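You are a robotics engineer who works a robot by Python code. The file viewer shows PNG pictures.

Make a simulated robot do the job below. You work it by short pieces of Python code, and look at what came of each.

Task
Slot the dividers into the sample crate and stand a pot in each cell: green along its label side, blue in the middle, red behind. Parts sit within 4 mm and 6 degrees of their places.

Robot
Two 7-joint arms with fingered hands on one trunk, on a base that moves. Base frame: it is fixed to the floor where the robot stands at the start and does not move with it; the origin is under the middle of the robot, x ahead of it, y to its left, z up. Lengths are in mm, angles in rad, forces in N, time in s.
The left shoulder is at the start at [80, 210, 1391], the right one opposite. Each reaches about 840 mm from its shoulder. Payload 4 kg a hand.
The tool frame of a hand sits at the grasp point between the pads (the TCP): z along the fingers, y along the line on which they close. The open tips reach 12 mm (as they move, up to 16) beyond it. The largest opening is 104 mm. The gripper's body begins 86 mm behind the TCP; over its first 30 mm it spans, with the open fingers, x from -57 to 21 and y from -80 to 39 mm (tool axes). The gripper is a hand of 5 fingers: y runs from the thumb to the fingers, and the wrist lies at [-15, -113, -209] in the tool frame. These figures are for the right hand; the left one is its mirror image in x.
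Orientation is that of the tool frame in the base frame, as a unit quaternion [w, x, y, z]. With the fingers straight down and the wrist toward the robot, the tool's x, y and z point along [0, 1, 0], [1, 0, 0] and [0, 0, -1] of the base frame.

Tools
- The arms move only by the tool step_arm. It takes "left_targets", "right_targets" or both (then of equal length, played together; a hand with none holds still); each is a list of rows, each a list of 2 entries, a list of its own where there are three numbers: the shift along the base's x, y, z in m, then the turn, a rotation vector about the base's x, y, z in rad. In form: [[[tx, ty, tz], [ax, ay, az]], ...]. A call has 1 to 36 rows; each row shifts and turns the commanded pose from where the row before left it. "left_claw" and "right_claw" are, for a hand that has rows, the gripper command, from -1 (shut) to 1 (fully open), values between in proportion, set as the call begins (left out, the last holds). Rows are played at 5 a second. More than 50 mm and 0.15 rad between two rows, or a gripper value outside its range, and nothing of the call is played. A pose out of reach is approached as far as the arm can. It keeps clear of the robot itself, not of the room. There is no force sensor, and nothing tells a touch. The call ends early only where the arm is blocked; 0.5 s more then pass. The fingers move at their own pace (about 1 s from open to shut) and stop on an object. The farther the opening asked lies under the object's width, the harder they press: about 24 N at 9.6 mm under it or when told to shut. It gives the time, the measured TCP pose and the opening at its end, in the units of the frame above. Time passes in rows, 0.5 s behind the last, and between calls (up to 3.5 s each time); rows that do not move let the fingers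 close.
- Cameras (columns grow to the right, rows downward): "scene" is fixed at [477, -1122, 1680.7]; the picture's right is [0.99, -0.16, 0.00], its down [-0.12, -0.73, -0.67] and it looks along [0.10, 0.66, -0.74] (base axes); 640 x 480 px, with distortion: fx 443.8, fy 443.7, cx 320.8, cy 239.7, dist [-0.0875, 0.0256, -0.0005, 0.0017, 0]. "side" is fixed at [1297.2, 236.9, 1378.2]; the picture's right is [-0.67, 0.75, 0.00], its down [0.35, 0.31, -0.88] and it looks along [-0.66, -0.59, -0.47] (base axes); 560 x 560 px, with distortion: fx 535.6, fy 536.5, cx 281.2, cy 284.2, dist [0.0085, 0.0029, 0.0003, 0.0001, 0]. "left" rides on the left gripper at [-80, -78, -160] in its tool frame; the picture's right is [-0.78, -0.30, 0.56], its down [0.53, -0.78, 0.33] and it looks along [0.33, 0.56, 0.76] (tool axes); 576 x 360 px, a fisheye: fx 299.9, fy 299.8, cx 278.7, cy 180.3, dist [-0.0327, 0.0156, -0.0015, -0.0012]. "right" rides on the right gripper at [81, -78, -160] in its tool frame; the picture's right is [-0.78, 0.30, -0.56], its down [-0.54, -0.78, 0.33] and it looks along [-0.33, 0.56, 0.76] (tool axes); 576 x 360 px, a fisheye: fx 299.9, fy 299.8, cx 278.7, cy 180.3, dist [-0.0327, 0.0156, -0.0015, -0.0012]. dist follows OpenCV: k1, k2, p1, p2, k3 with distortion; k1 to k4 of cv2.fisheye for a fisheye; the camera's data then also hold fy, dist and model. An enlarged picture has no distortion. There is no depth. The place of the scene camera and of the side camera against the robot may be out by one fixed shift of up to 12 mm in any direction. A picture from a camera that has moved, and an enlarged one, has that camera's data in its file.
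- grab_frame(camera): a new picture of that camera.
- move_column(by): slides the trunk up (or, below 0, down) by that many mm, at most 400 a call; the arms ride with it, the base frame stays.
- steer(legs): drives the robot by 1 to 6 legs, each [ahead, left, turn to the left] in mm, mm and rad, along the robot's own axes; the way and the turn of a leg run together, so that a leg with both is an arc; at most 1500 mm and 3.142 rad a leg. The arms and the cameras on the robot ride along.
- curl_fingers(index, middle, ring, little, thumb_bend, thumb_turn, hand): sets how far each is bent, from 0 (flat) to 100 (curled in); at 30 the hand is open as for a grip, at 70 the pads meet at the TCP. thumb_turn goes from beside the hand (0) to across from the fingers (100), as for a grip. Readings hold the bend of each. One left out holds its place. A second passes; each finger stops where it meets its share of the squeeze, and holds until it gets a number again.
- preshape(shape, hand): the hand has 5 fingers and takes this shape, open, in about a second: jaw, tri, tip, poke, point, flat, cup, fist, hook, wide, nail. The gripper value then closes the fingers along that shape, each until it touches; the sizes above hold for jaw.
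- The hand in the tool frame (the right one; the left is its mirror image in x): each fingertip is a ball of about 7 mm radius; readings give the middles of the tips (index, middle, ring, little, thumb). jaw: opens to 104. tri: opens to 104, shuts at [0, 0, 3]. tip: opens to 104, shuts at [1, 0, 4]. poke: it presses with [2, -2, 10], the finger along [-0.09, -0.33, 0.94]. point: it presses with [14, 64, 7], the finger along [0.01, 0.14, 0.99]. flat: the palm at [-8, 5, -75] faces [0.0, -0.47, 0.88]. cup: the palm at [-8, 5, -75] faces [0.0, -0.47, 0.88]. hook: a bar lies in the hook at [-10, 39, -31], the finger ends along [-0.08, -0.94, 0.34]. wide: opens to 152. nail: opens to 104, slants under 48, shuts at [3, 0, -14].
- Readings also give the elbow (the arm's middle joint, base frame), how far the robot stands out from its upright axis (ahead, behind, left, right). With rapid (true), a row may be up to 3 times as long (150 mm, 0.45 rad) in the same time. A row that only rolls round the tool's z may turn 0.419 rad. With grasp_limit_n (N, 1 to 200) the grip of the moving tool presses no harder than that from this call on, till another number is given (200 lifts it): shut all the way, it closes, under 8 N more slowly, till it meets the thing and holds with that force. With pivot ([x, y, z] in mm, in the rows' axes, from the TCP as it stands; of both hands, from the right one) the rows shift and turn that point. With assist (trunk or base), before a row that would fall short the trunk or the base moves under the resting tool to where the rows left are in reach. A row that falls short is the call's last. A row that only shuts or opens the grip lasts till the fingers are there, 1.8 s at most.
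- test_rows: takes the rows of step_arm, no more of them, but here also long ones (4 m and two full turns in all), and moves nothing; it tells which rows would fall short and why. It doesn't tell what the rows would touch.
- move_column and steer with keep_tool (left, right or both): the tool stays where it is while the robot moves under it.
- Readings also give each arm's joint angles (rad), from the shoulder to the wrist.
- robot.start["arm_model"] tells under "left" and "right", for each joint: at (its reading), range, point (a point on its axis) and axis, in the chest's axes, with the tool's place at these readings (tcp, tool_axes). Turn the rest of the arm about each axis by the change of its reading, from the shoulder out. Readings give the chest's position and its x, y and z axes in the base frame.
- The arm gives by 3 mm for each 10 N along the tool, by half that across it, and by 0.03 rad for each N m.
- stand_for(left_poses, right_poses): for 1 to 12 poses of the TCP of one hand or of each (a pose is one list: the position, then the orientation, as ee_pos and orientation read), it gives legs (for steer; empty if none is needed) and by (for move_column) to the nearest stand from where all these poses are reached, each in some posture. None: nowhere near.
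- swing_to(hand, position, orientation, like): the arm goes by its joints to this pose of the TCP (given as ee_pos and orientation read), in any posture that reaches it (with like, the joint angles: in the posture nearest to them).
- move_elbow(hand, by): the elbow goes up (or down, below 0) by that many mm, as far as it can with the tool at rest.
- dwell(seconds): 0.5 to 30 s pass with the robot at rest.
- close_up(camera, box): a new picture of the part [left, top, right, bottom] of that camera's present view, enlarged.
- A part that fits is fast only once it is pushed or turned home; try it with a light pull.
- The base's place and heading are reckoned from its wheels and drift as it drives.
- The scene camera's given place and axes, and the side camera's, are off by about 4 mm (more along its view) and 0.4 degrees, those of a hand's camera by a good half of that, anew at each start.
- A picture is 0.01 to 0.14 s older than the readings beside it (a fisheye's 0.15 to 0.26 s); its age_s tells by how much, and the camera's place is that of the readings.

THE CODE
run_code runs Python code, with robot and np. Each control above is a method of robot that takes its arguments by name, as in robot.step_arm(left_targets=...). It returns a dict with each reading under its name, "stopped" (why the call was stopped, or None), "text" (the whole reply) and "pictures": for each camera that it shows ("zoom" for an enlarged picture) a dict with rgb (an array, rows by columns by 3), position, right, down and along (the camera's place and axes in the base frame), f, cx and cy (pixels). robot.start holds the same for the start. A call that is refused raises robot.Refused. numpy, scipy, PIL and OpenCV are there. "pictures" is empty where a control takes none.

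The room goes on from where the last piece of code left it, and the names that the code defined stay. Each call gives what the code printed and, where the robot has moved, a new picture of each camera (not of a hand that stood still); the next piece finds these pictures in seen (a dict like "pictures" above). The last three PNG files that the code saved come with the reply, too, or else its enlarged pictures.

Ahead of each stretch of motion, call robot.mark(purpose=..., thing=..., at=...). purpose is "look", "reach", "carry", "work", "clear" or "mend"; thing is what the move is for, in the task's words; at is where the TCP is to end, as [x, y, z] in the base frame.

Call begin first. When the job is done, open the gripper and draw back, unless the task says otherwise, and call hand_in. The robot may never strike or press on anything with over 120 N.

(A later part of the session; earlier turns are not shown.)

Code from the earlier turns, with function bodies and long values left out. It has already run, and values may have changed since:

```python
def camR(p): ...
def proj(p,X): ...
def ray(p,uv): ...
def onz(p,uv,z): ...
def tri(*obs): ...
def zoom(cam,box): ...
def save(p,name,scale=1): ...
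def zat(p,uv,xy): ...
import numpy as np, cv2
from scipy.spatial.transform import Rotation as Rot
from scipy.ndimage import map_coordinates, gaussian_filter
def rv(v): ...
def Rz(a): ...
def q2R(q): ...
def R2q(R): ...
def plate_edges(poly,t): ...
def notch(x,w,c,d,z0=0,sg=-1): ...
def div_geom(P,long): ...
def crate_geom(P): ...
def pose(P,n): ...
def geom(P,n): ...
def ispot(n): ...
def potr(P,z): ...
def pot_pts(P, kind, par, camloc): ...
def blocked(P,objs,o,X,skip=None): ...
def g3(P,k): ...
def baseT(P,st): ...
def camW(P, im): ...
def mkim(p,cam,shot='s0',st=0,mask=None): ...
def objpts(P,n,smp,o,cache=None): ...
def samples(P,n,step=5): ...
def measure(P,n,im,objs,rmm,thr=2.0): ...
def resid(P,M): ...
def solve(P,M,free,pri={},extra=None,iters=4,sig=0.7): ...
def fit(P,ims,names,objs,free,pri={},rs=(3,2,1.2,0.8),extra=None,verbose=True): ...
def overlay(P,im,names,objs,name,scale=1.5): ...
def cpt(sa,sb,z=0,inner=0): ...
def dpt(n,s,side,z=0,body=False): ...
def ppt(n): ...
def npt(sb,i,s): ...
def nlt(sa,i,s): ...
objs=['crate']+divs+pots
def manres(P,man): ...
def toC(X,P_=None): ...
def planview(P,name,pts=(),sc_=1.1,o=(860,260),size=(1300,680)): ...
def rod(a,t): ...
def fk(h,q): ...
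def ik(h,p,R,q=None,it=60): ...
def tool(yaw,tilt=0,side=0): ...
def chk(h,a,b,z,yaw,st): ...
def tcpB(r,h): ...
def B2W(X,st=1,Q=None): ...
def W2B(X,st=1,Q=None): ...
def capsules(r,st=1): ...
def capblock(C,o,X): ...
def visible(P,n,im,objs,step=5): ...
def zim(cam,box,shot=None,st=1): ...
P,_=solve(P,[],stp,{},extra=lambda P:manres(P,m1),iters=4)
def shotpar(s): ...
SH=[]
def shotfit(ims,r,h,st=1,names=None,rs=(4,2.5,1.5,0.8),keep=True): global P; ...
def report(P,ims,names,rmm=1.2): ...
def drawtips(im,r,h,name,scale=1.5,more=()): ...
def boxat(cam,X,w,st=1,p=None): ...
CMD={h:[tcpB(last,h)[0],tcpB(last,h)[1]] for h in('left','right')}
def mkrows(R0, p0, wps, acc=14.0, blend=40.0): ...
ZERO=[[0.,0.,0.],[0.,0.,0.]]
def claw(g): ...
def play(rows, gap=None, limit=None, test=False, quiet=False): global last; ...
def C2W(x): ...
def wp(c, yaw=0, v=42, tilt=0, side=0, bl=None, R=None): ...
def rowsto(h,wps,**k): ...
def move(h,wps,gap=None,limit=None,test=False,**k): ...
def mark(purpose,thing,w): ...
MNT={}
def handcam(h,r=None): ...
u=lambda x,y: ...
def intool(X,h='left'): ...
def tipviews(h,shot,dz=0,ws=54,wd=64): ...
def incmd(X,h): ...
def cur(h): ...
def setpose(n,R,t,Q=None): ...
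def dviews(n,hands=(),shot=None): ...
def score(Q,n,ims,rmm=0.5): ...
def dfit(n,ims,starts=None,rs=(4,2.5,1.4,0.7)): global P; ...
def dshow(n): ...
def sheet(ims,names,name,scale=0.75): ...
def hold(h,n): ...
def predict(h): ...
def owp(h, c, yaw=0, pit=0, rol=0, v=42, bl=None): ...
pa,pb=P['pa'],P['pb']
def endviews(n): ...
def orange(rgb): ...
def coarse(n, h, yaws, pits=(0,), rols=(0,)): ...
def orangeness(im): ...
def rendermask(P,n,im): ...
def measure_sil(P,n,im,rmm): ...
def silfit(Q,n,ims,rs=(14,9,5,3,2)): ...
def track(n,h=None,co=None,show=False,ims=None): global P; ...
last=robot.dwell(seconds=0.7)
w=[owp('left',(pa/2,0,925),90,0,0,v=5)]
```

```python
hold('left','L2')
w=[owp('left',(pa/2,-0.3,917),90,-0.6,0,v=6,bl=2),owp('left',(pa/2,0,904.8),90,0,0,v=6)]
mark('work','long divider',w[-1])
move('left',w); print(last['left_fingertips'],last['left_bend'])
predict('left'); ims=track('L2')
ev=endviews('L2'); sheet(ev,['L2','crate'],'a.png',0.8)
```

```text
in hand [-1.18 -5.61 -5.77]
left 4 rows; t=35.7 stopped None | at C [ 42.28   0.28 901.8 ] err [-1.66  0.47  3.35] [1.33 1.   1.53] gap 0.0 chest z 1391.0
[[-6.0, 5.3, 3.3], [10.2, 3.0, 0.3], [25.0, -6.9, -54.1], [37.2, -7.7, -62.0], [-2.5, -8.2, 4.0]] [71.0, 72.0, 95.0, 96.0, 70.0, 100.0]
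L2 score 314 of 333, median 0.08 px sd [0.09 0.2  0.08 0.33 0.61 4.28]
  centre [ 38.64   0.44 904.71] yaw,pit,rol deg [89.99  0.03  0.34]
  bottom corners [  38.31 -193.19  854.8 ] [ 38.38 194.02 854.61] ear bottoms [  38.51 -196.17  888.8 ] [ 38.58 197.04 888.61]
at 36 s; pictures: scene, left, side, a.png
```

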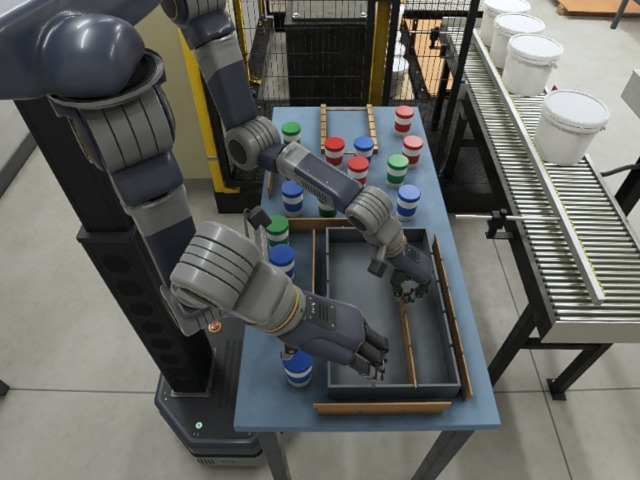

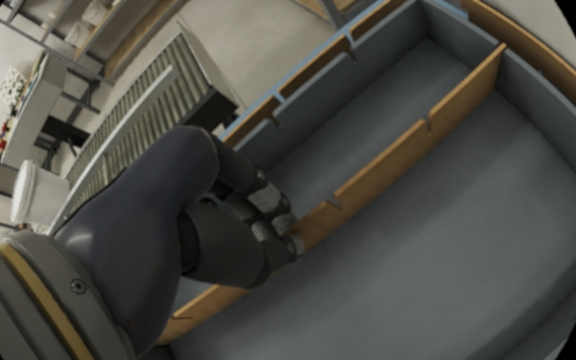

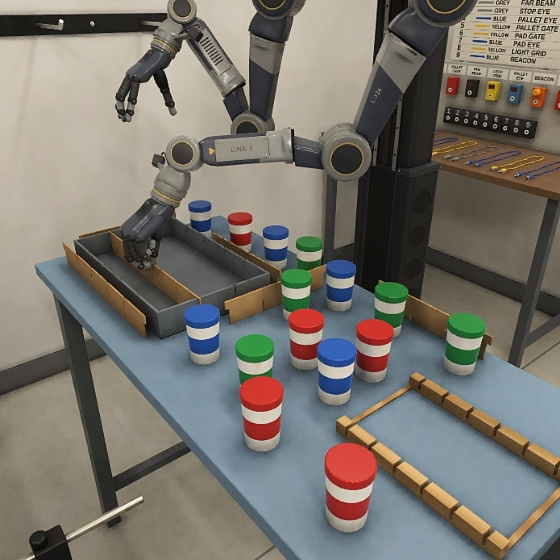

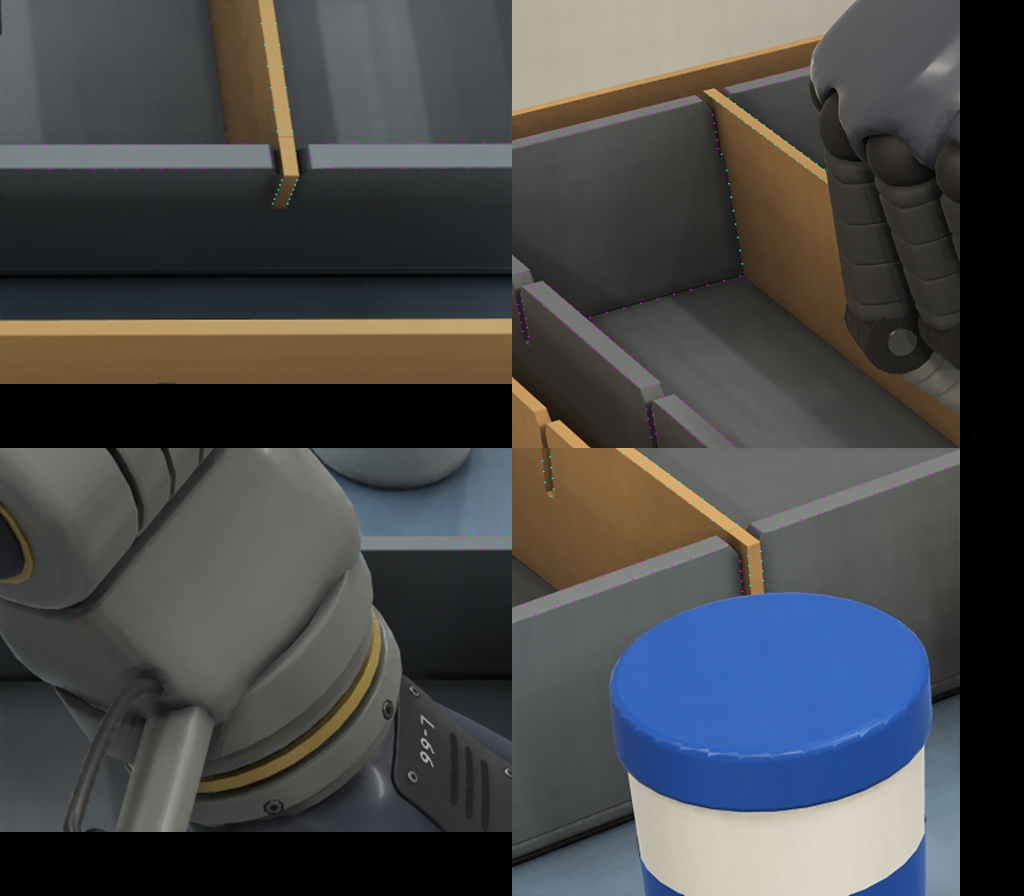

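```python
L1c=toC(pose(P,'L1')[1]); Sdc=toC(pose(P,'Sd')[1]); print(L1c,Sdc)
c0=cur('left'); Rl=Rz(-P['crate.yaw'])@baseT(P,1)[0]@CMD['left'][0]
DZ=45
wl=[wp(c0+[0,0,35],R=Rl,v=16,bl=15),wp((20,60,1040),0,bl=50),wp((-255,440,1040),-1,bl=50),wp((-267.5,474,935+DZ),-1,v=25)]
wr=[wp((140,-40,1050),0,tilt=12,bl=60),wp((146,-14,932+DZ),0,tilt=14,v=25)]
rl=[ZERO]*2+rowsto('left',wl); rr=[ZERO]*6+rowsto('right',wr)
play({'left':rl,'right':rr},test=True)
```

```text
[140.   -13.88 899.8 ] [-271.29  470.93  899.8 ]
22 rows: every row is in reach
left fingertips at the last pose, as now bent (base frame): [[505.0, -122.0, 979.0], [505.0, -106.0, 982.0], [498.0, -89.0, 1037.0], [499.0, -77.0, 1044.0], [493.0, -116.0, 979.0]]
right fingertips at the last pose, as now bent (base frame): [[892.0, -664.0, 960.0], [891.0, -681.0, 959.0], [889.0, -698.0, 963.0], [889.0, -713.0, 982.0], [780.0, -653.0, 989.0]]
at 36 s; pictures: scene, side
```

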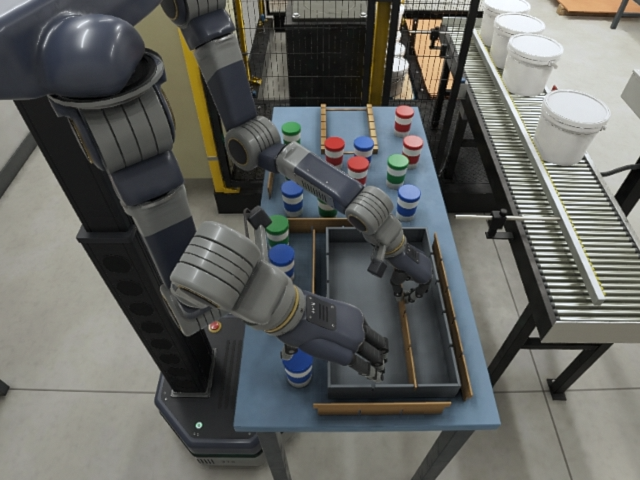

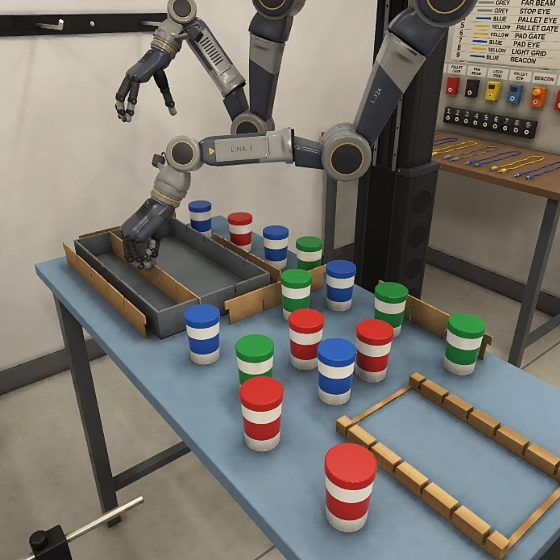

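```python
w=[wp(c0+[0,0,45],R=Rl,v=20)]
mark('clear','long divider',w[-1])
play({'left':[ZERO]*2+rowsto('left',w)},{'left':13})
wr=[wp((140,-40,1050),0,tilt=12,bl=60),wp((146,-14,932+DZ),0,tilt=14,v=25)]
mark('reach','long divider',wr[-1])
last=robot.preshape(shape='tri',hand='right')
wl=[wp((10,70,1040),0,bl=50),wp((-255,440,1040),-1,bl=50),wp((-267.5,474,935+DZ),-1,v=25)]
play({'left':rowsto('left',wl),'right':[ZERO]*3+rowsto('right',wr)},{'right':9})
robot.mark(purpose='reach',thing='long divider',at=[round(float(x),1) for x in CMD['right'][1]-[0,0,DZ]])
last=robot.move_column(by=-DZ)
for h in CMD: CMD[h][1]=CMD[h][1]-[0,0,DZ]; print(h,tcpB(last,h)[1]-CMD[h][1],last[h+'_joint angles'],toC(B2W(last[h+'_elbow'])))
print(last['chest position'],last['right_fingertips'],last['right_finger_gap'])
a,b,c=tipviews('right','r2',dz=-5)
drawtips(a,last,'right','a.png'); drawtips(b,last,'right','b.png'); drawtips(c,last,'right','c.png')
```

```text
left 6 rows; t=37.3 stopped None | at C [ 40.62   0.53 946.4 ] err [-3.26  0.97  2.95] [ 3.98  0.51 -1.41] gap 11.7 chest z 1391.0
left 19 rows; t=43.4 stopped None | at C [-270.16  473.12  981.7 ] err [-2.76 -0.47  1.7 ] [-5.88 -2.34 -1.03] gap 11.7 chest z 1390.4
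right 19 rows; t=43.4 stopped None | at C [145.66 -14.66 977.  ] err [-0.44 -0.6   0.  ] [-3.35 -6.64  2.  ] gap 6.6 chest z 1390.4
left [-3.06 -0.77  2.7 ] [-0.04, -1.026, 0.745, 2.15, 1.126, -0.831, -0.841] [-635.38  335.61 1205.6 ]
right [-0.14 -1.   -0.2 ] [0.124, 0.679, -0.422, 1.082, 0.159, -1.318, 0.257] [-200.41 -109.66 1102.5 ]
[269.7, -427.8, 1347.9] [[8.5, 10.5, 3.5], [-9.4, 10.5, 4.2], [-25.4, -6.5, -55.1], [-37.3, -8.1, -63.0], [0.2, -12.3, 2.5]] 6.6
at 45 s; pictures: scene, right, left, side, a.png, b.png, c.png
```

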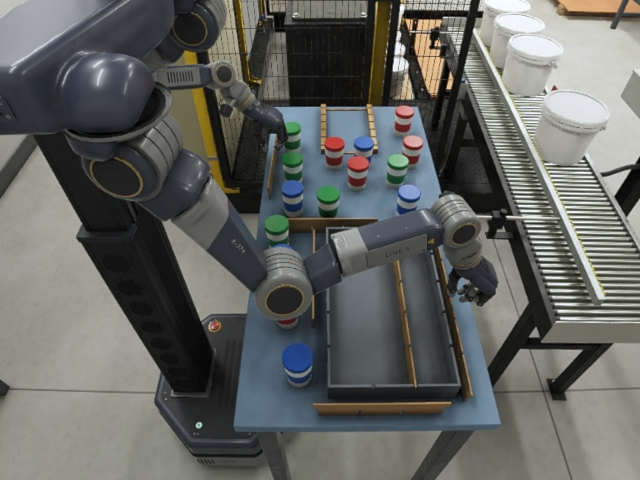

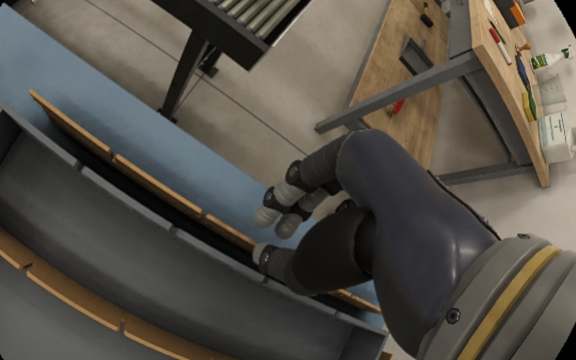

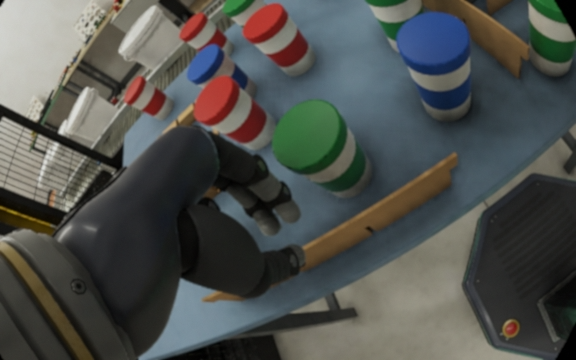

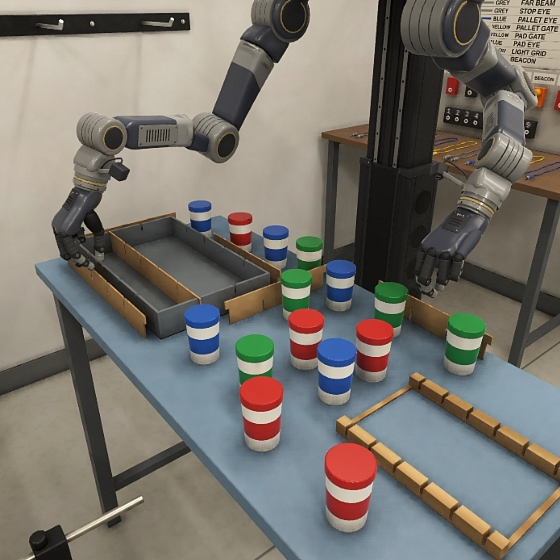

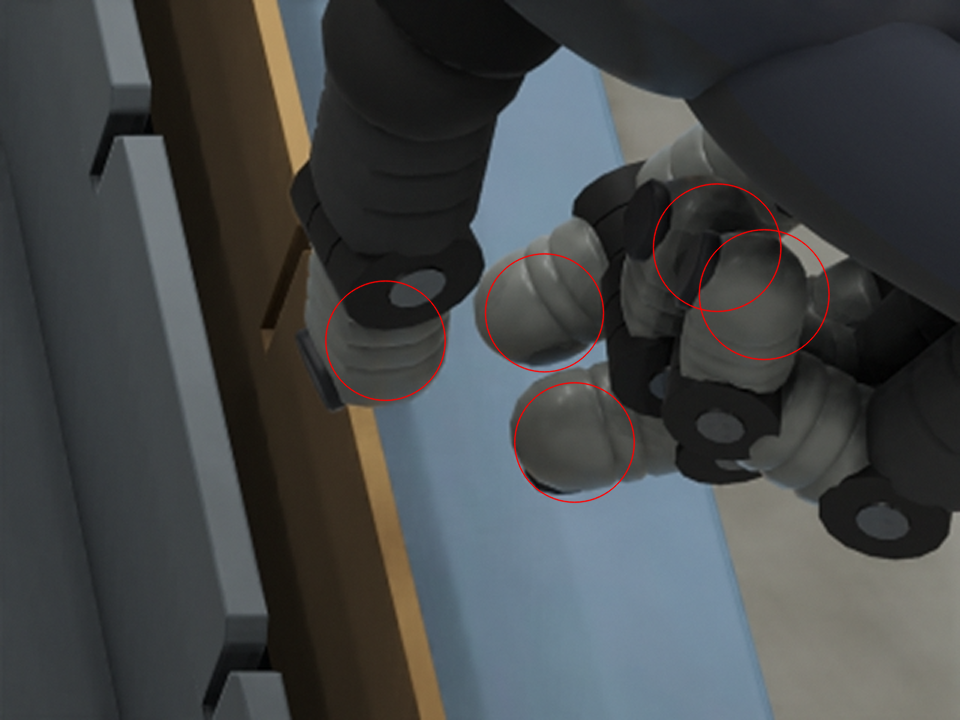

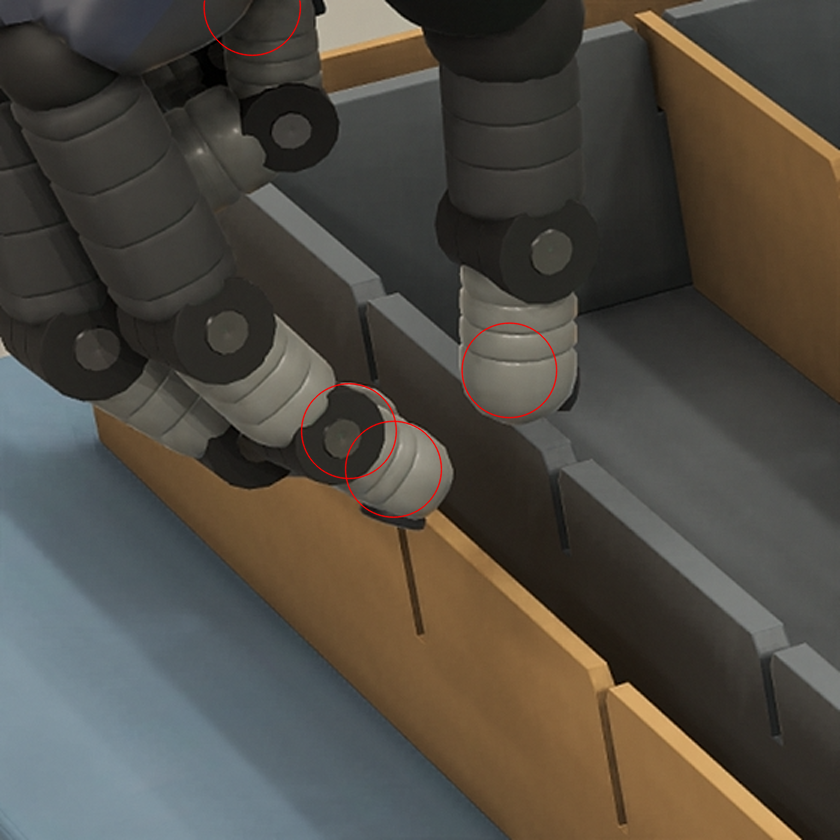

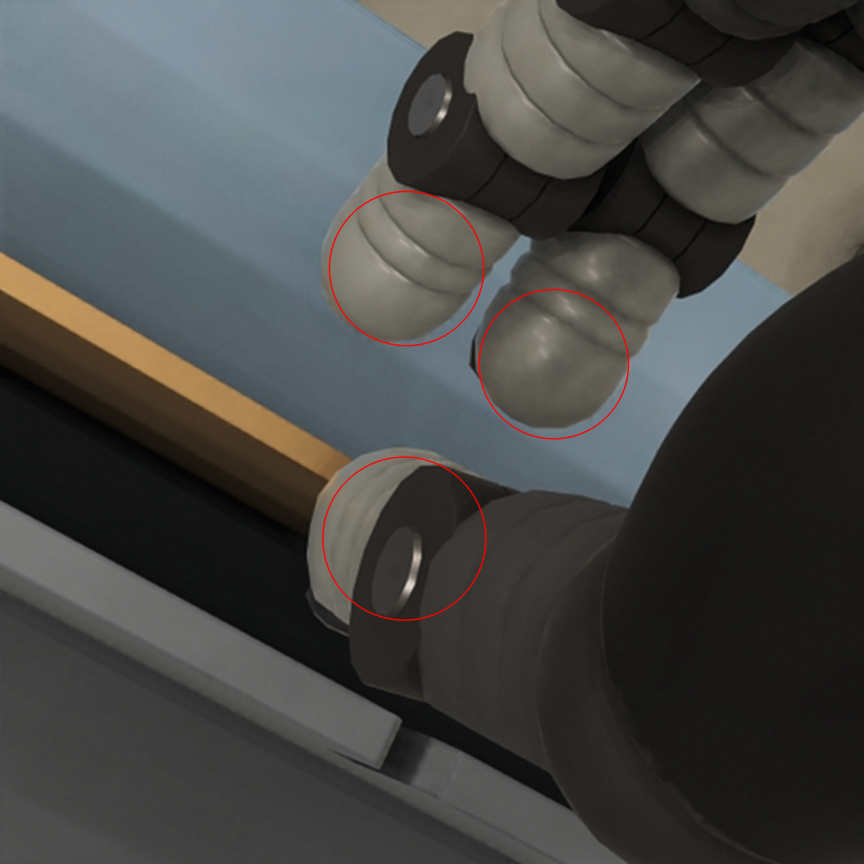

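```python
ca,cb=camW(P,a),camW(P,b)
for n,obs in dict(thumb=[(ca,u(376,336)),(cb,u(517,366))],index=[(ca,u(536,306)),(cb,u(403,470))]).items():
    Xw,e=tri(*obs); print(n,toC(Xw),'in cmd tool',incmd(Xw,'right'),np.round(e,2))
print('cmd',cur('right'))
def handshot(h,name,boxes,names=None,rs=(4,2.5,1.5,0.8)):
    ims=[zim(h,bx,name) for bx in boxes]
    prev=[s['s'] for s in SH if s['h']==h][-1]
    for k in shotpar(''): P[name+k]=P[prev+k] if k[1]=='t' else 0.
    shotfit(ims,last,h,names=names,rs=rs)
    s=SH[-1]; Rt=s['R'].T@MNT[h][0]; tt=s['o']-Rt@MNT[h][1]; s['cmd']=(CMD[h][0].copy(),CMD[h][1].copy())
    print('  cam-derived tcp in cmd tool',incmd(tt,h),'rot',Rot.from_matrix((baseT(P,1)[0]@CMD[h][0]).T@Rt).as_rotvec()*1000)
    return ims
ir=handshot('right','r2',[[20,80,150,210],[120,150,260,290],[40,220,170,350],[300,270,400,360]])
il=handshot('left','l6',[[260,90,380,210],[350,140,470,260],[380,10,490,125],[180,10,320,150]])
sheet(ir+il[:2],objs,'s.png',0.7)
```

```text
thumb [132.34 -14.51 932.71] in cmd tool [ -0.51 -13.43   2.61] [0.05 0.05]
index [154.47  -5.48 925.8 ] in cmd tool [8.52 9.72 3.97] [0.17 0.17]
cmd [146. -14. 932.]
pts 129 median px 0.22 in1px 0.92
r2 corr [ 2.08 -0.62 -2.55] [-2.95  0.47  3.84] sd [0.75 0.23 0.18 0.9  3.47 0.6 ]
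  cam-derived tcp in cmd tool [-1.26  2.38  0.47] rot [-4.68 -3.76 -5.17]
pts 603 median px 0.26 in1px 0.96
l6 corr [-0.42 -4.01 -4.24] [1.27 0.58 1.45] sd [0.06 0.11 0.09 0.41 0.31 0.22]
  cam-derived tcp in cmd tool [-0.95 -0.72 -0.05] rot [ 0.98 -4.64 -2.81]
at 45 s; pictures: s.png
```

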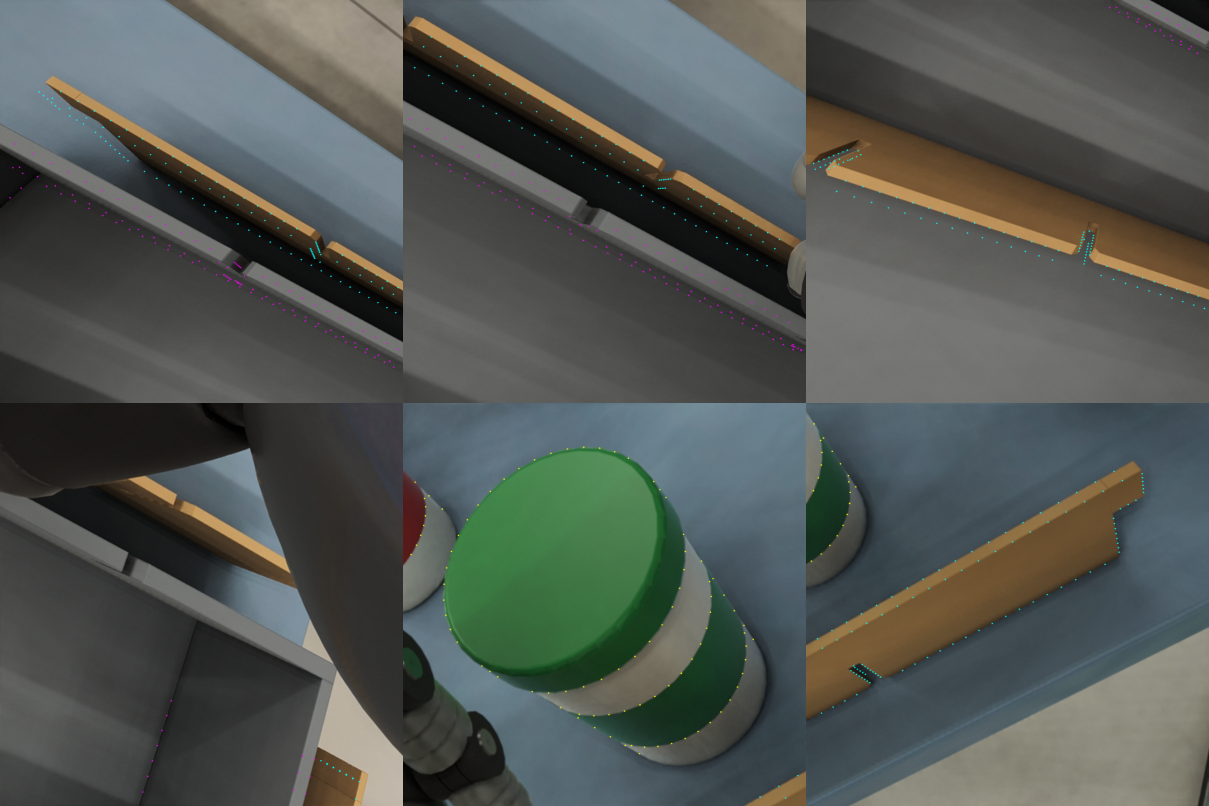

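```python
SH[:]=[s for s in SH if s['s']!='r2']
c0=cur('right'); th0=np.array([132.34,-14.51,932.71])
def thumbwp(a_,z_,v,bl=1): return wp(c0+np.array([a_,-13.5,z_])-th0,0,tilt=14,v=v,bl=bl)
w=[thumbwp(131.8,906.5,10),thumbwp(135,905,3)]
mark('reach','long divider',w[-1])
move('right',w)
a,b,c=tipviews('right','r3',dz=-5)
overlay(P,a,objs,objs,'a.png'); overlay(P,b,objs,objs,'b.png')
```

```text
right 4 rows; t=45.7 stopped None | at C [149.56 -14.36 903.6 ] err [ 0.68 -1.49 -0.69] [-4.42 -2.33  2.21] gap 6.6 chest z 1347.9
at 46 s; pictures: scene, right, side, a.png, b.png
```

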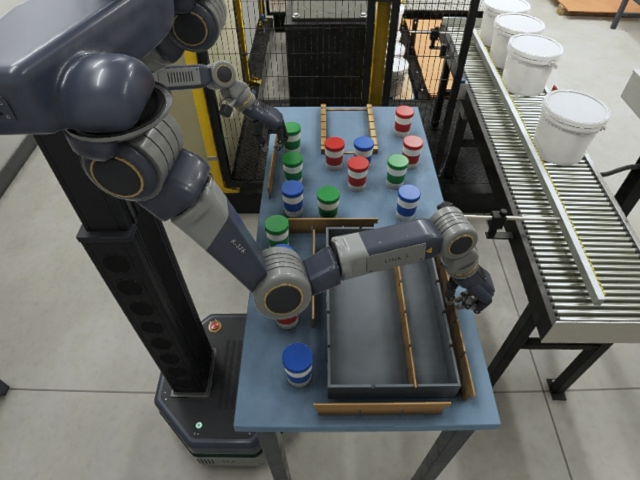

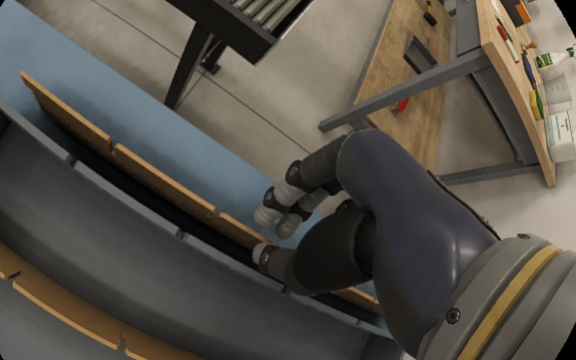

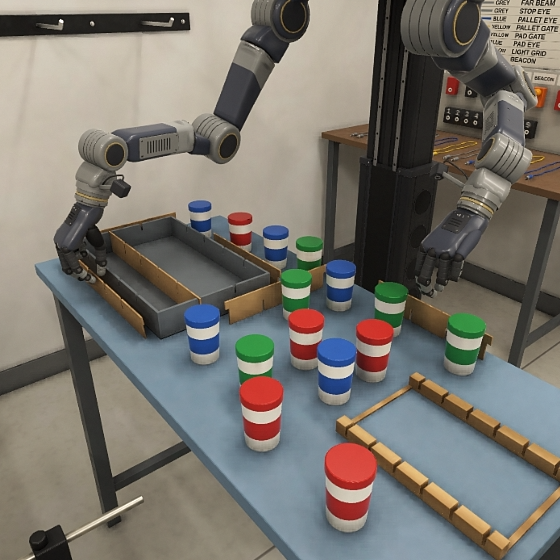

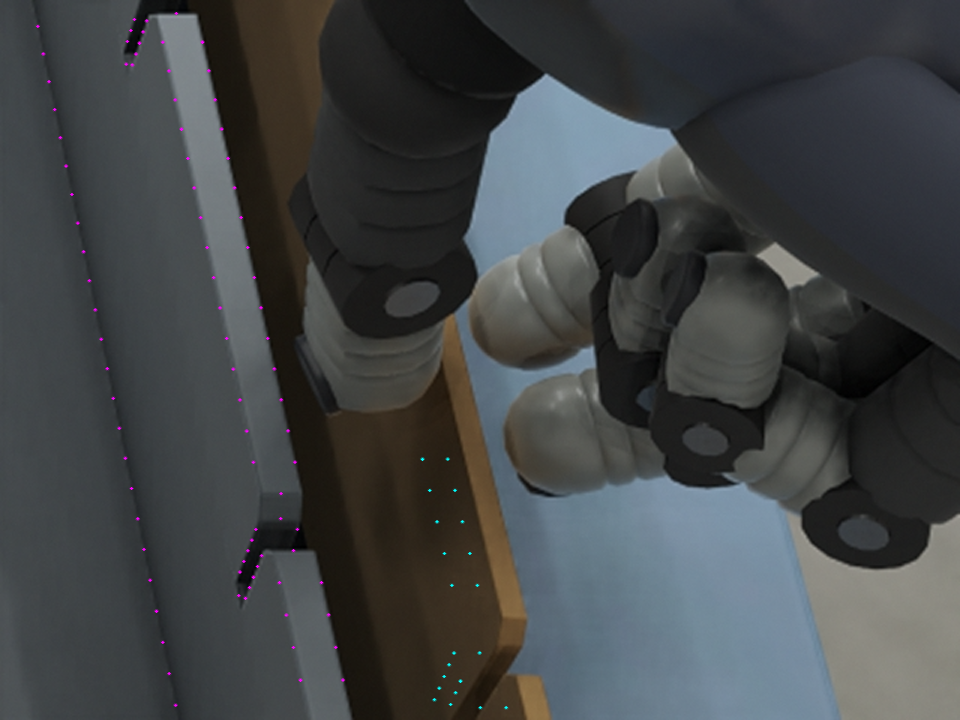

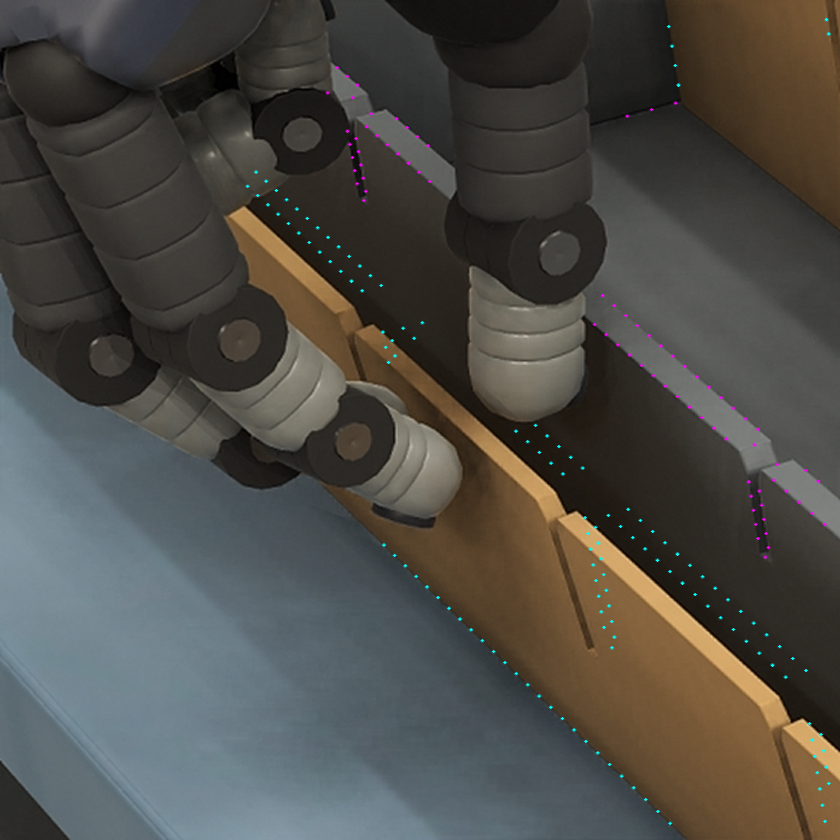

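```python
w=[thumbwp(135.9,893,6)]
mark('reach','long divider',w[-1])
move('right',w)
last=robot.curl_fingers(index=72.5,middle=71.6,thumb_bend=72,hand='right')
print(last['right_fingertips'],last['right_bend'])
setpose('L1',Rz(P['crate.yaw']+np.pi/2)@rv([np.radians(8),0,0]),C2W((149,-14,899.5)))
ims=track('L1',co=5,show=True)
a,b,c=tipviews('right','r3',dz=-5); save(a['p'],'a.png'); save(b['p'],'b.png')
```

```text
right 3 rows; t=46.9 stopped None | at C [149.08 -12.61 892.9 ] err [-0.41  0.45  0.61] [-4.82 -5.29  0.89] gap 6.6 chest z 1347.9
[[6.6, 4.9, 2.7], [-10.7, 4.4, 4.1], [-25.4, -6.5, -55.1], [-37.3, -8.1, -63.0], [0.9, -7.3, 1.7]] [71.0, 71.0, 95.0, 96.0, 69.0, 100.0]
coarse [ 0.97  0.   -1.5   0.  ]
L1 score 440 of 489, median 0.12 px sd [0.05 0.08 0.08 0.26 0.78 1.43]
  centre [147.68 -14.36 899.7 ] yaw,pit,rol deg [89.69 -0.34 10.42]
  bottom corners [ 137.57 -207.62  849.39] [139.69 179.58 851.66] ear bottoms [ 143.71 -210.85  882.81] [145.86 182.35 885.11]
at 48 s; pictures: scene, right, side, s.png, a.png, b.png
```

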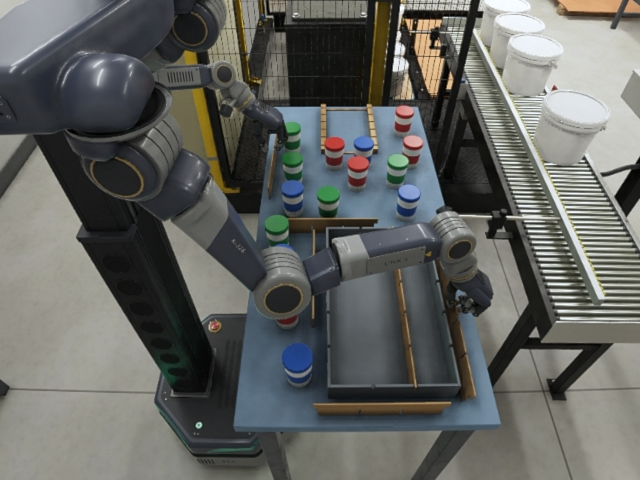

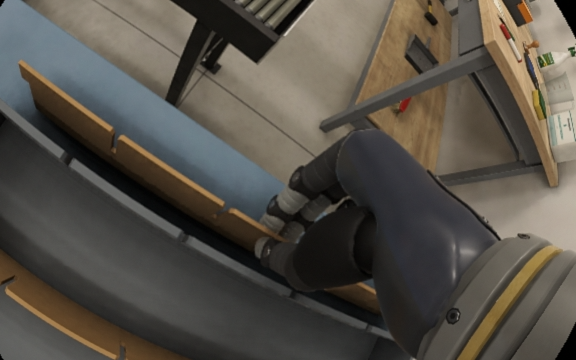

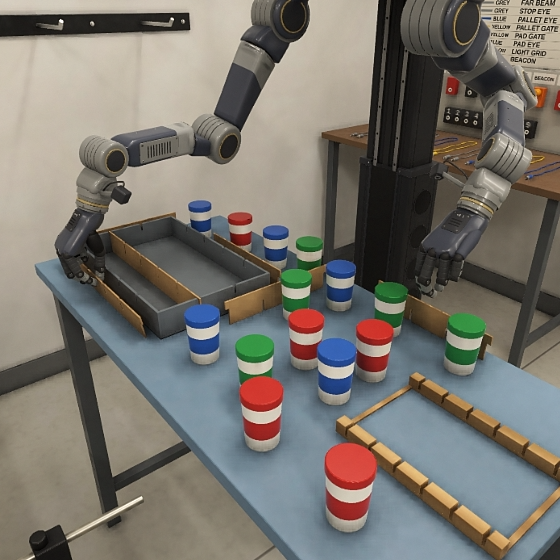

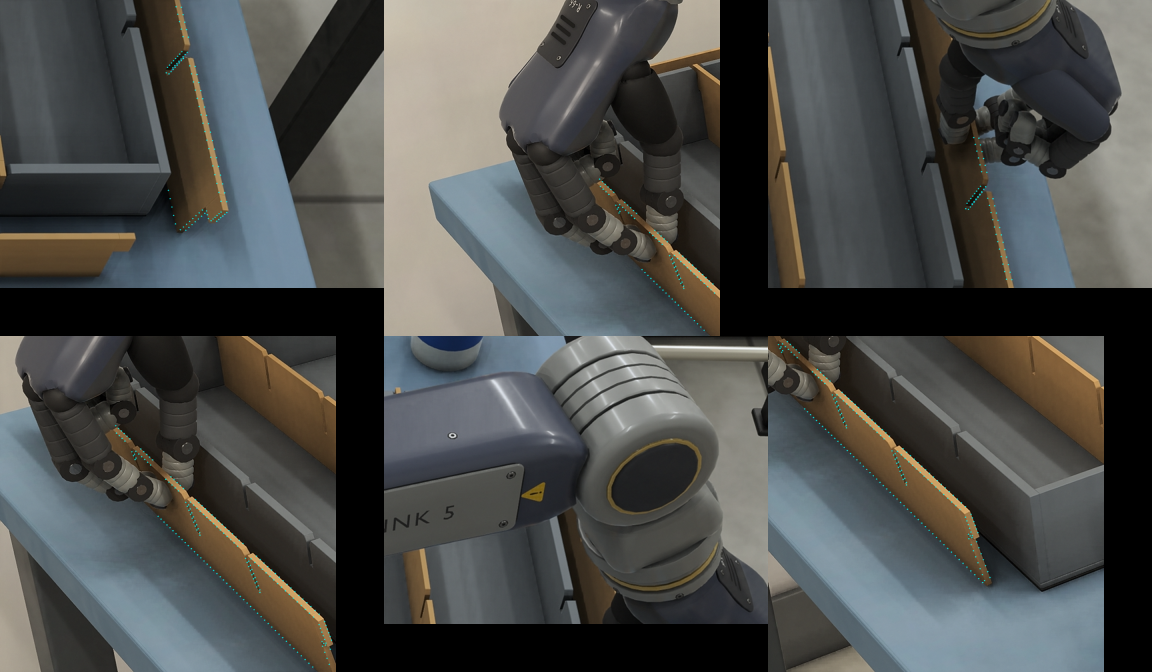

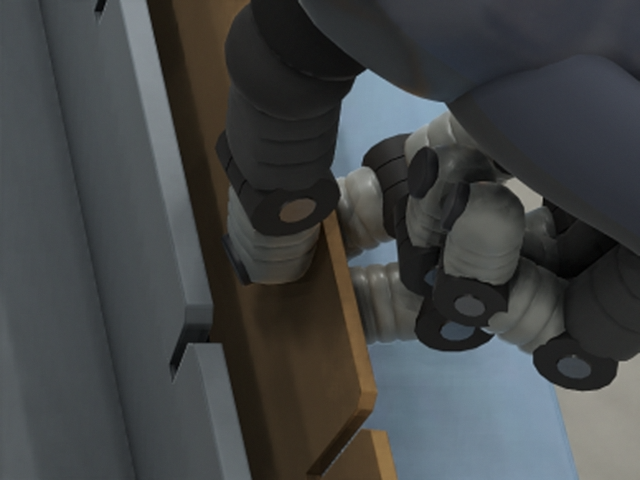

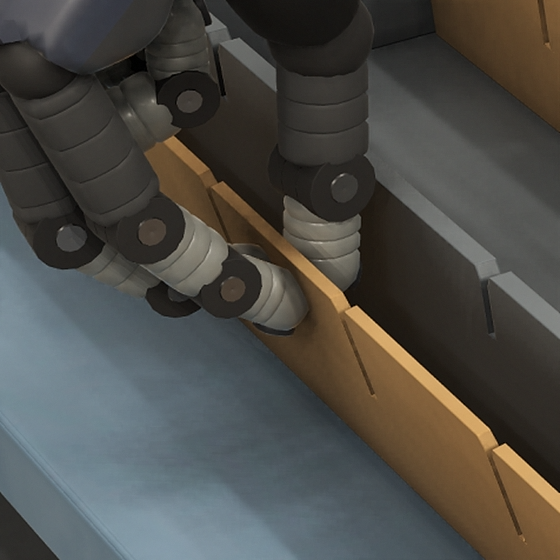

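```python
hold('right','L1')
w=[owp('right',(152,-14,925),89.7,-0.3,9,v=14,bl=15),owp('right',(150,-12,992),90,0,3,v=30,bl=30),owp('right',(-pa/2,0,992),90,v=35,bl=25),owp('right',(-pa/2,0,967),90,v=14)]
mark('carry','long divider',w[-1])
move('right',w); print(last['right_fingertips'],last['right_bend'])
predict('right'); ims=track('L1',co=10)
last=robot.dwell(seconds=0.5)
ims=track('L1',show=True)
```

```text
in hand [-1.37 -3.62 -6.73]
right 12 rows; t=50.8 stopped None | at C [-36.05   0.35 960.2 ] err [-0.47 -0.93  0.15] [-3.83 -3.1  -1.21] gap 0.1 chest z 1346.5
[[8.0, 4.1, 2.1], [-10.2, 4.8, 3.4], [-25.4, -6.5, -55.1], [-37.3, -8.1, -63.0], [1.6, -6.8, 2.5]] [71.0, 71.0, 95.0, 96.0, 68.0, 100.0]
coarse [ 1.45  1.   -1.5   0.  ]
L1 score 483 of 542, median 0.18 px sd [0.07 0.11 0.06 0.28 0.4  1.23]
  centre [-37.85  -0.77 967.33] yaw,pit,rol deg [91.34 -0.7   4.08]
  bottom corners [ -36.91 -193.78  915.09] [-45.94 193.3  919.83] ear bottoms [ -34.41 -197.14  948.97] [-43.58 195.94 953.78]
L1 score 497 of 543, median 0.17 px sd [0.07 0.11 0.06 0.27 0.4  1.24]
  centre [-37.77  -0.69 967.44] yaw,pit,rol deg [91.32 -0.69  4.08]
  bottom corners [ -36.88 -193.72  915.24] [-45.81 193.36 919.89] ear bottoms [ -34.38 -197.07  949.12] [-43.45 196.01 953.84]
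at 51 s; pictures: scene, right, side, s.png
```

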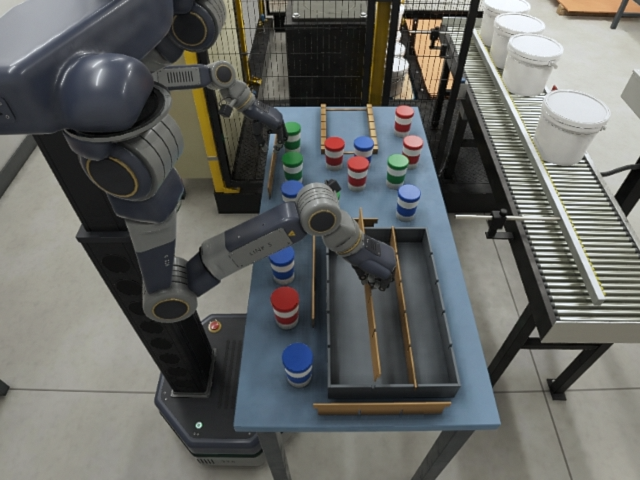

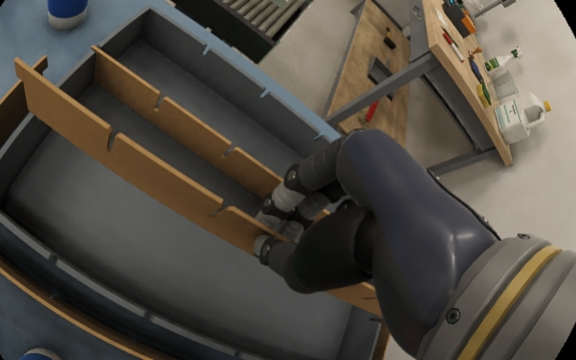

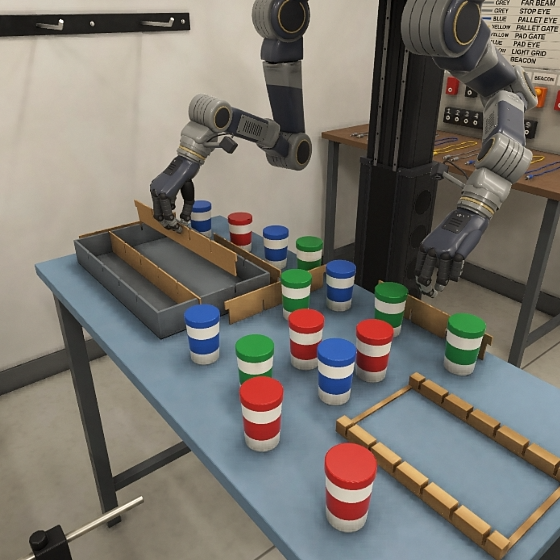

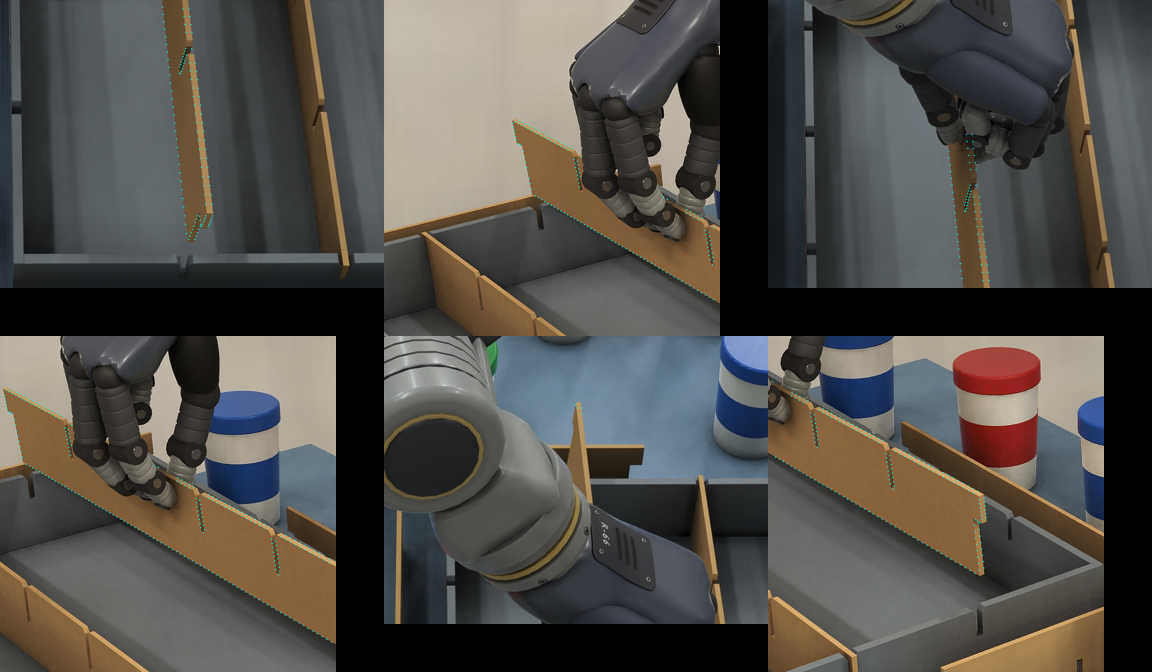

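```python
hold('right','L1')
w=[owp('right',(-pa/2,0.3,960),90,-1,0,v=9,bl=2),owp('right',(-pa/2,-1.05,953.5),90,-1,0,v=5,bl=1),owp('right',(-pa/2,-0.2,945),90,-0.1,0,v=5)]
mark('carry','long divider',w[-1])
move('right',w); print(last['right_fingertips'],last['right_bend'])
predict('right'); ims=track('L1')
ev=endviews('L1'); sheet(ev,['L1','crate'],'a.png',0.7)
```

```text
in hand [-2.07 -2.52 -7.23]
right 6 rows; t=52.9 stopped None | at C [-36.47  -0.22 938.4 ] err [-0.47 -1.88  0.64] [-3.26  2.24 -1.34] gap 0.1 chest z 1346.5
[[8.0, 4.1, 2.1], [-10.2, 4.8, 3.4], [-25.4, -6.5, -55.1], [-37.3, -8.1, -63.0], [1.6, -6.8, 2.5]] [71.0, 71.0, 95.0, 96.0, 68.0, 100.0]
L1 score 519 of 572, median 0.16 px sd [0.06 0.1  0.05 0.2  0.38 1.25]
  centre [-38.43  -0.15 945.36] yaw,pit,rol deg [89.96 -0.04  0.39]
  bottom corners [ -38.9  -193.73  895.24] [-38.64 193.49 895.48] ear bottoms [ -38.67 -196.75  929.24] [-38.4  196.46 929.48]
at 53 s; pictures: scene, right, side, a.png
```

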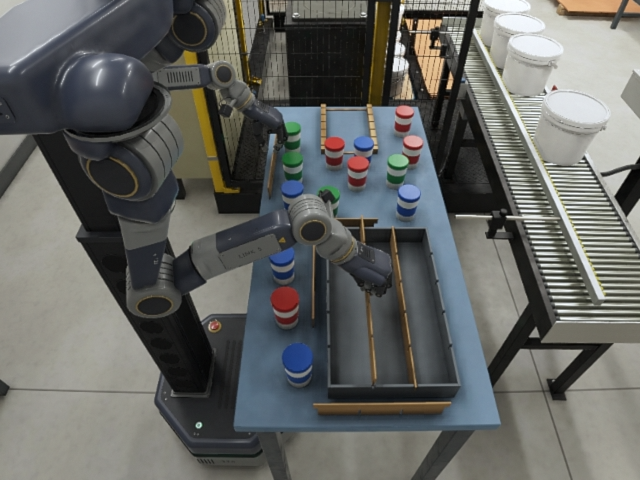

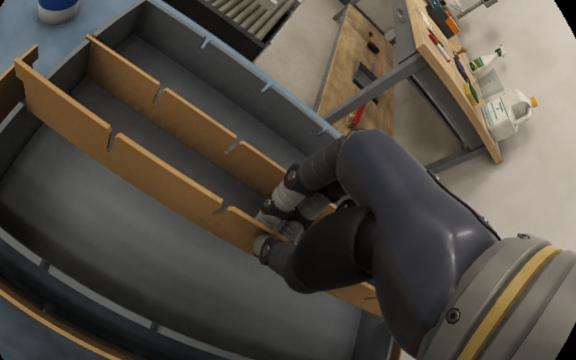

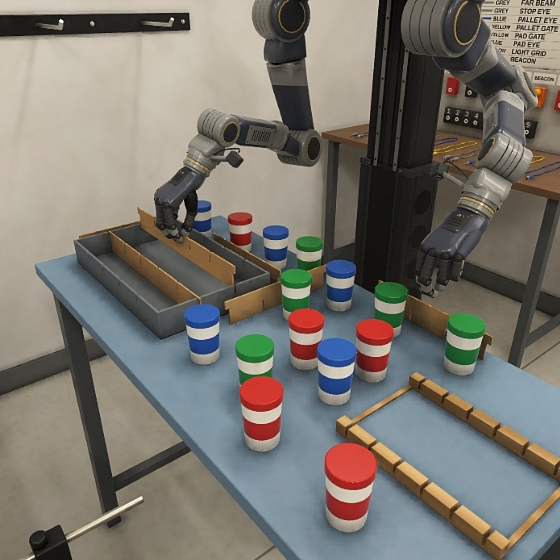

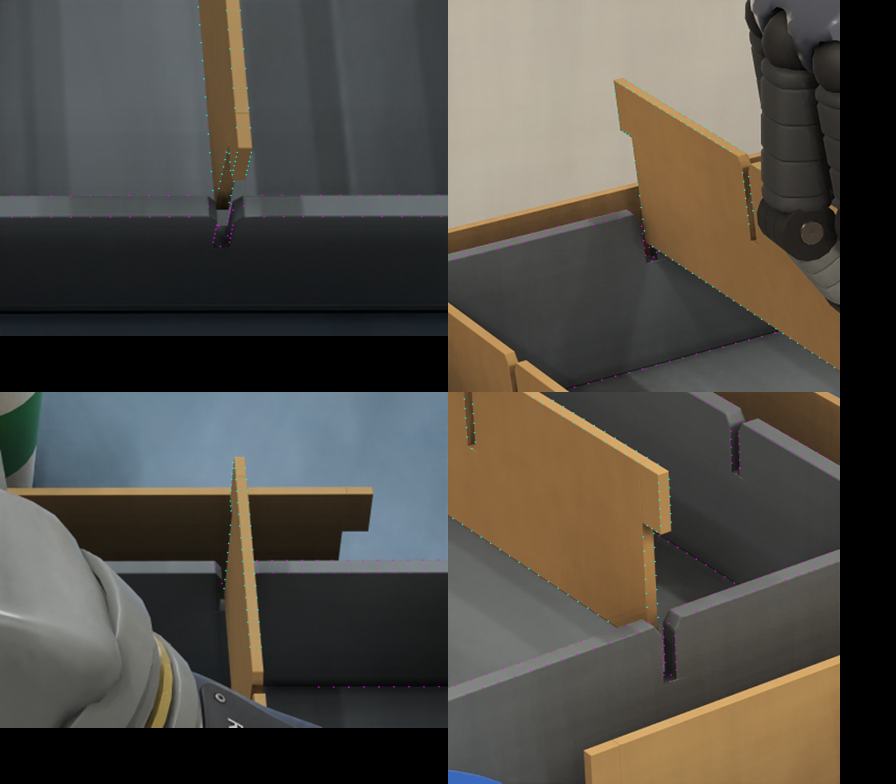

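```python
hold('right','L1')
w=[owp('right',(-pa/2,0,924),90,0,0,v=10,bl=2),owp('right',(-pa/2,0,904.6),90,0,0,v=6)]
mark('work','long divider',w[-1])
move('right',w)
predict('right'); ims=track('L1')
ev=endviews('L1'); sheet(ev,['L1','crate'],'s.png',0.6)
a,b,c=tipviews('left','l7',dz=-5,ws=44,wd=54)
drawtips(a,last,'left','a.png'); drawtips(b,last,'left','b.png')
```

```text
in hand [-2.02 -2.04 -7.58]
right 6 rows; t=54.5 stopped None | at C [-37.68   1.72 898.1 ] err [-0.97  0.01  1.08] [-1.04 -1.2  -4.76] gap 0.1 chest z 1346.5
L1 score 466 of 517, median 0.11 px sd [0.06 0.12 0.06 0.24 0.45 1.6 ]
  centre [-39.25   0.22 906.08] yaw,pit,rol deg [90.01 -0.39  0.34]
  bottom corners [ -39.52 -193.04  854.78] [-39.57 194.16 857.39] ear bottoms [ -39.32 -196.27  888.76] [-39.37 196.93 891.41]
at 54 s; pictures: scene, right, side, s.png, a.png, b.png
```

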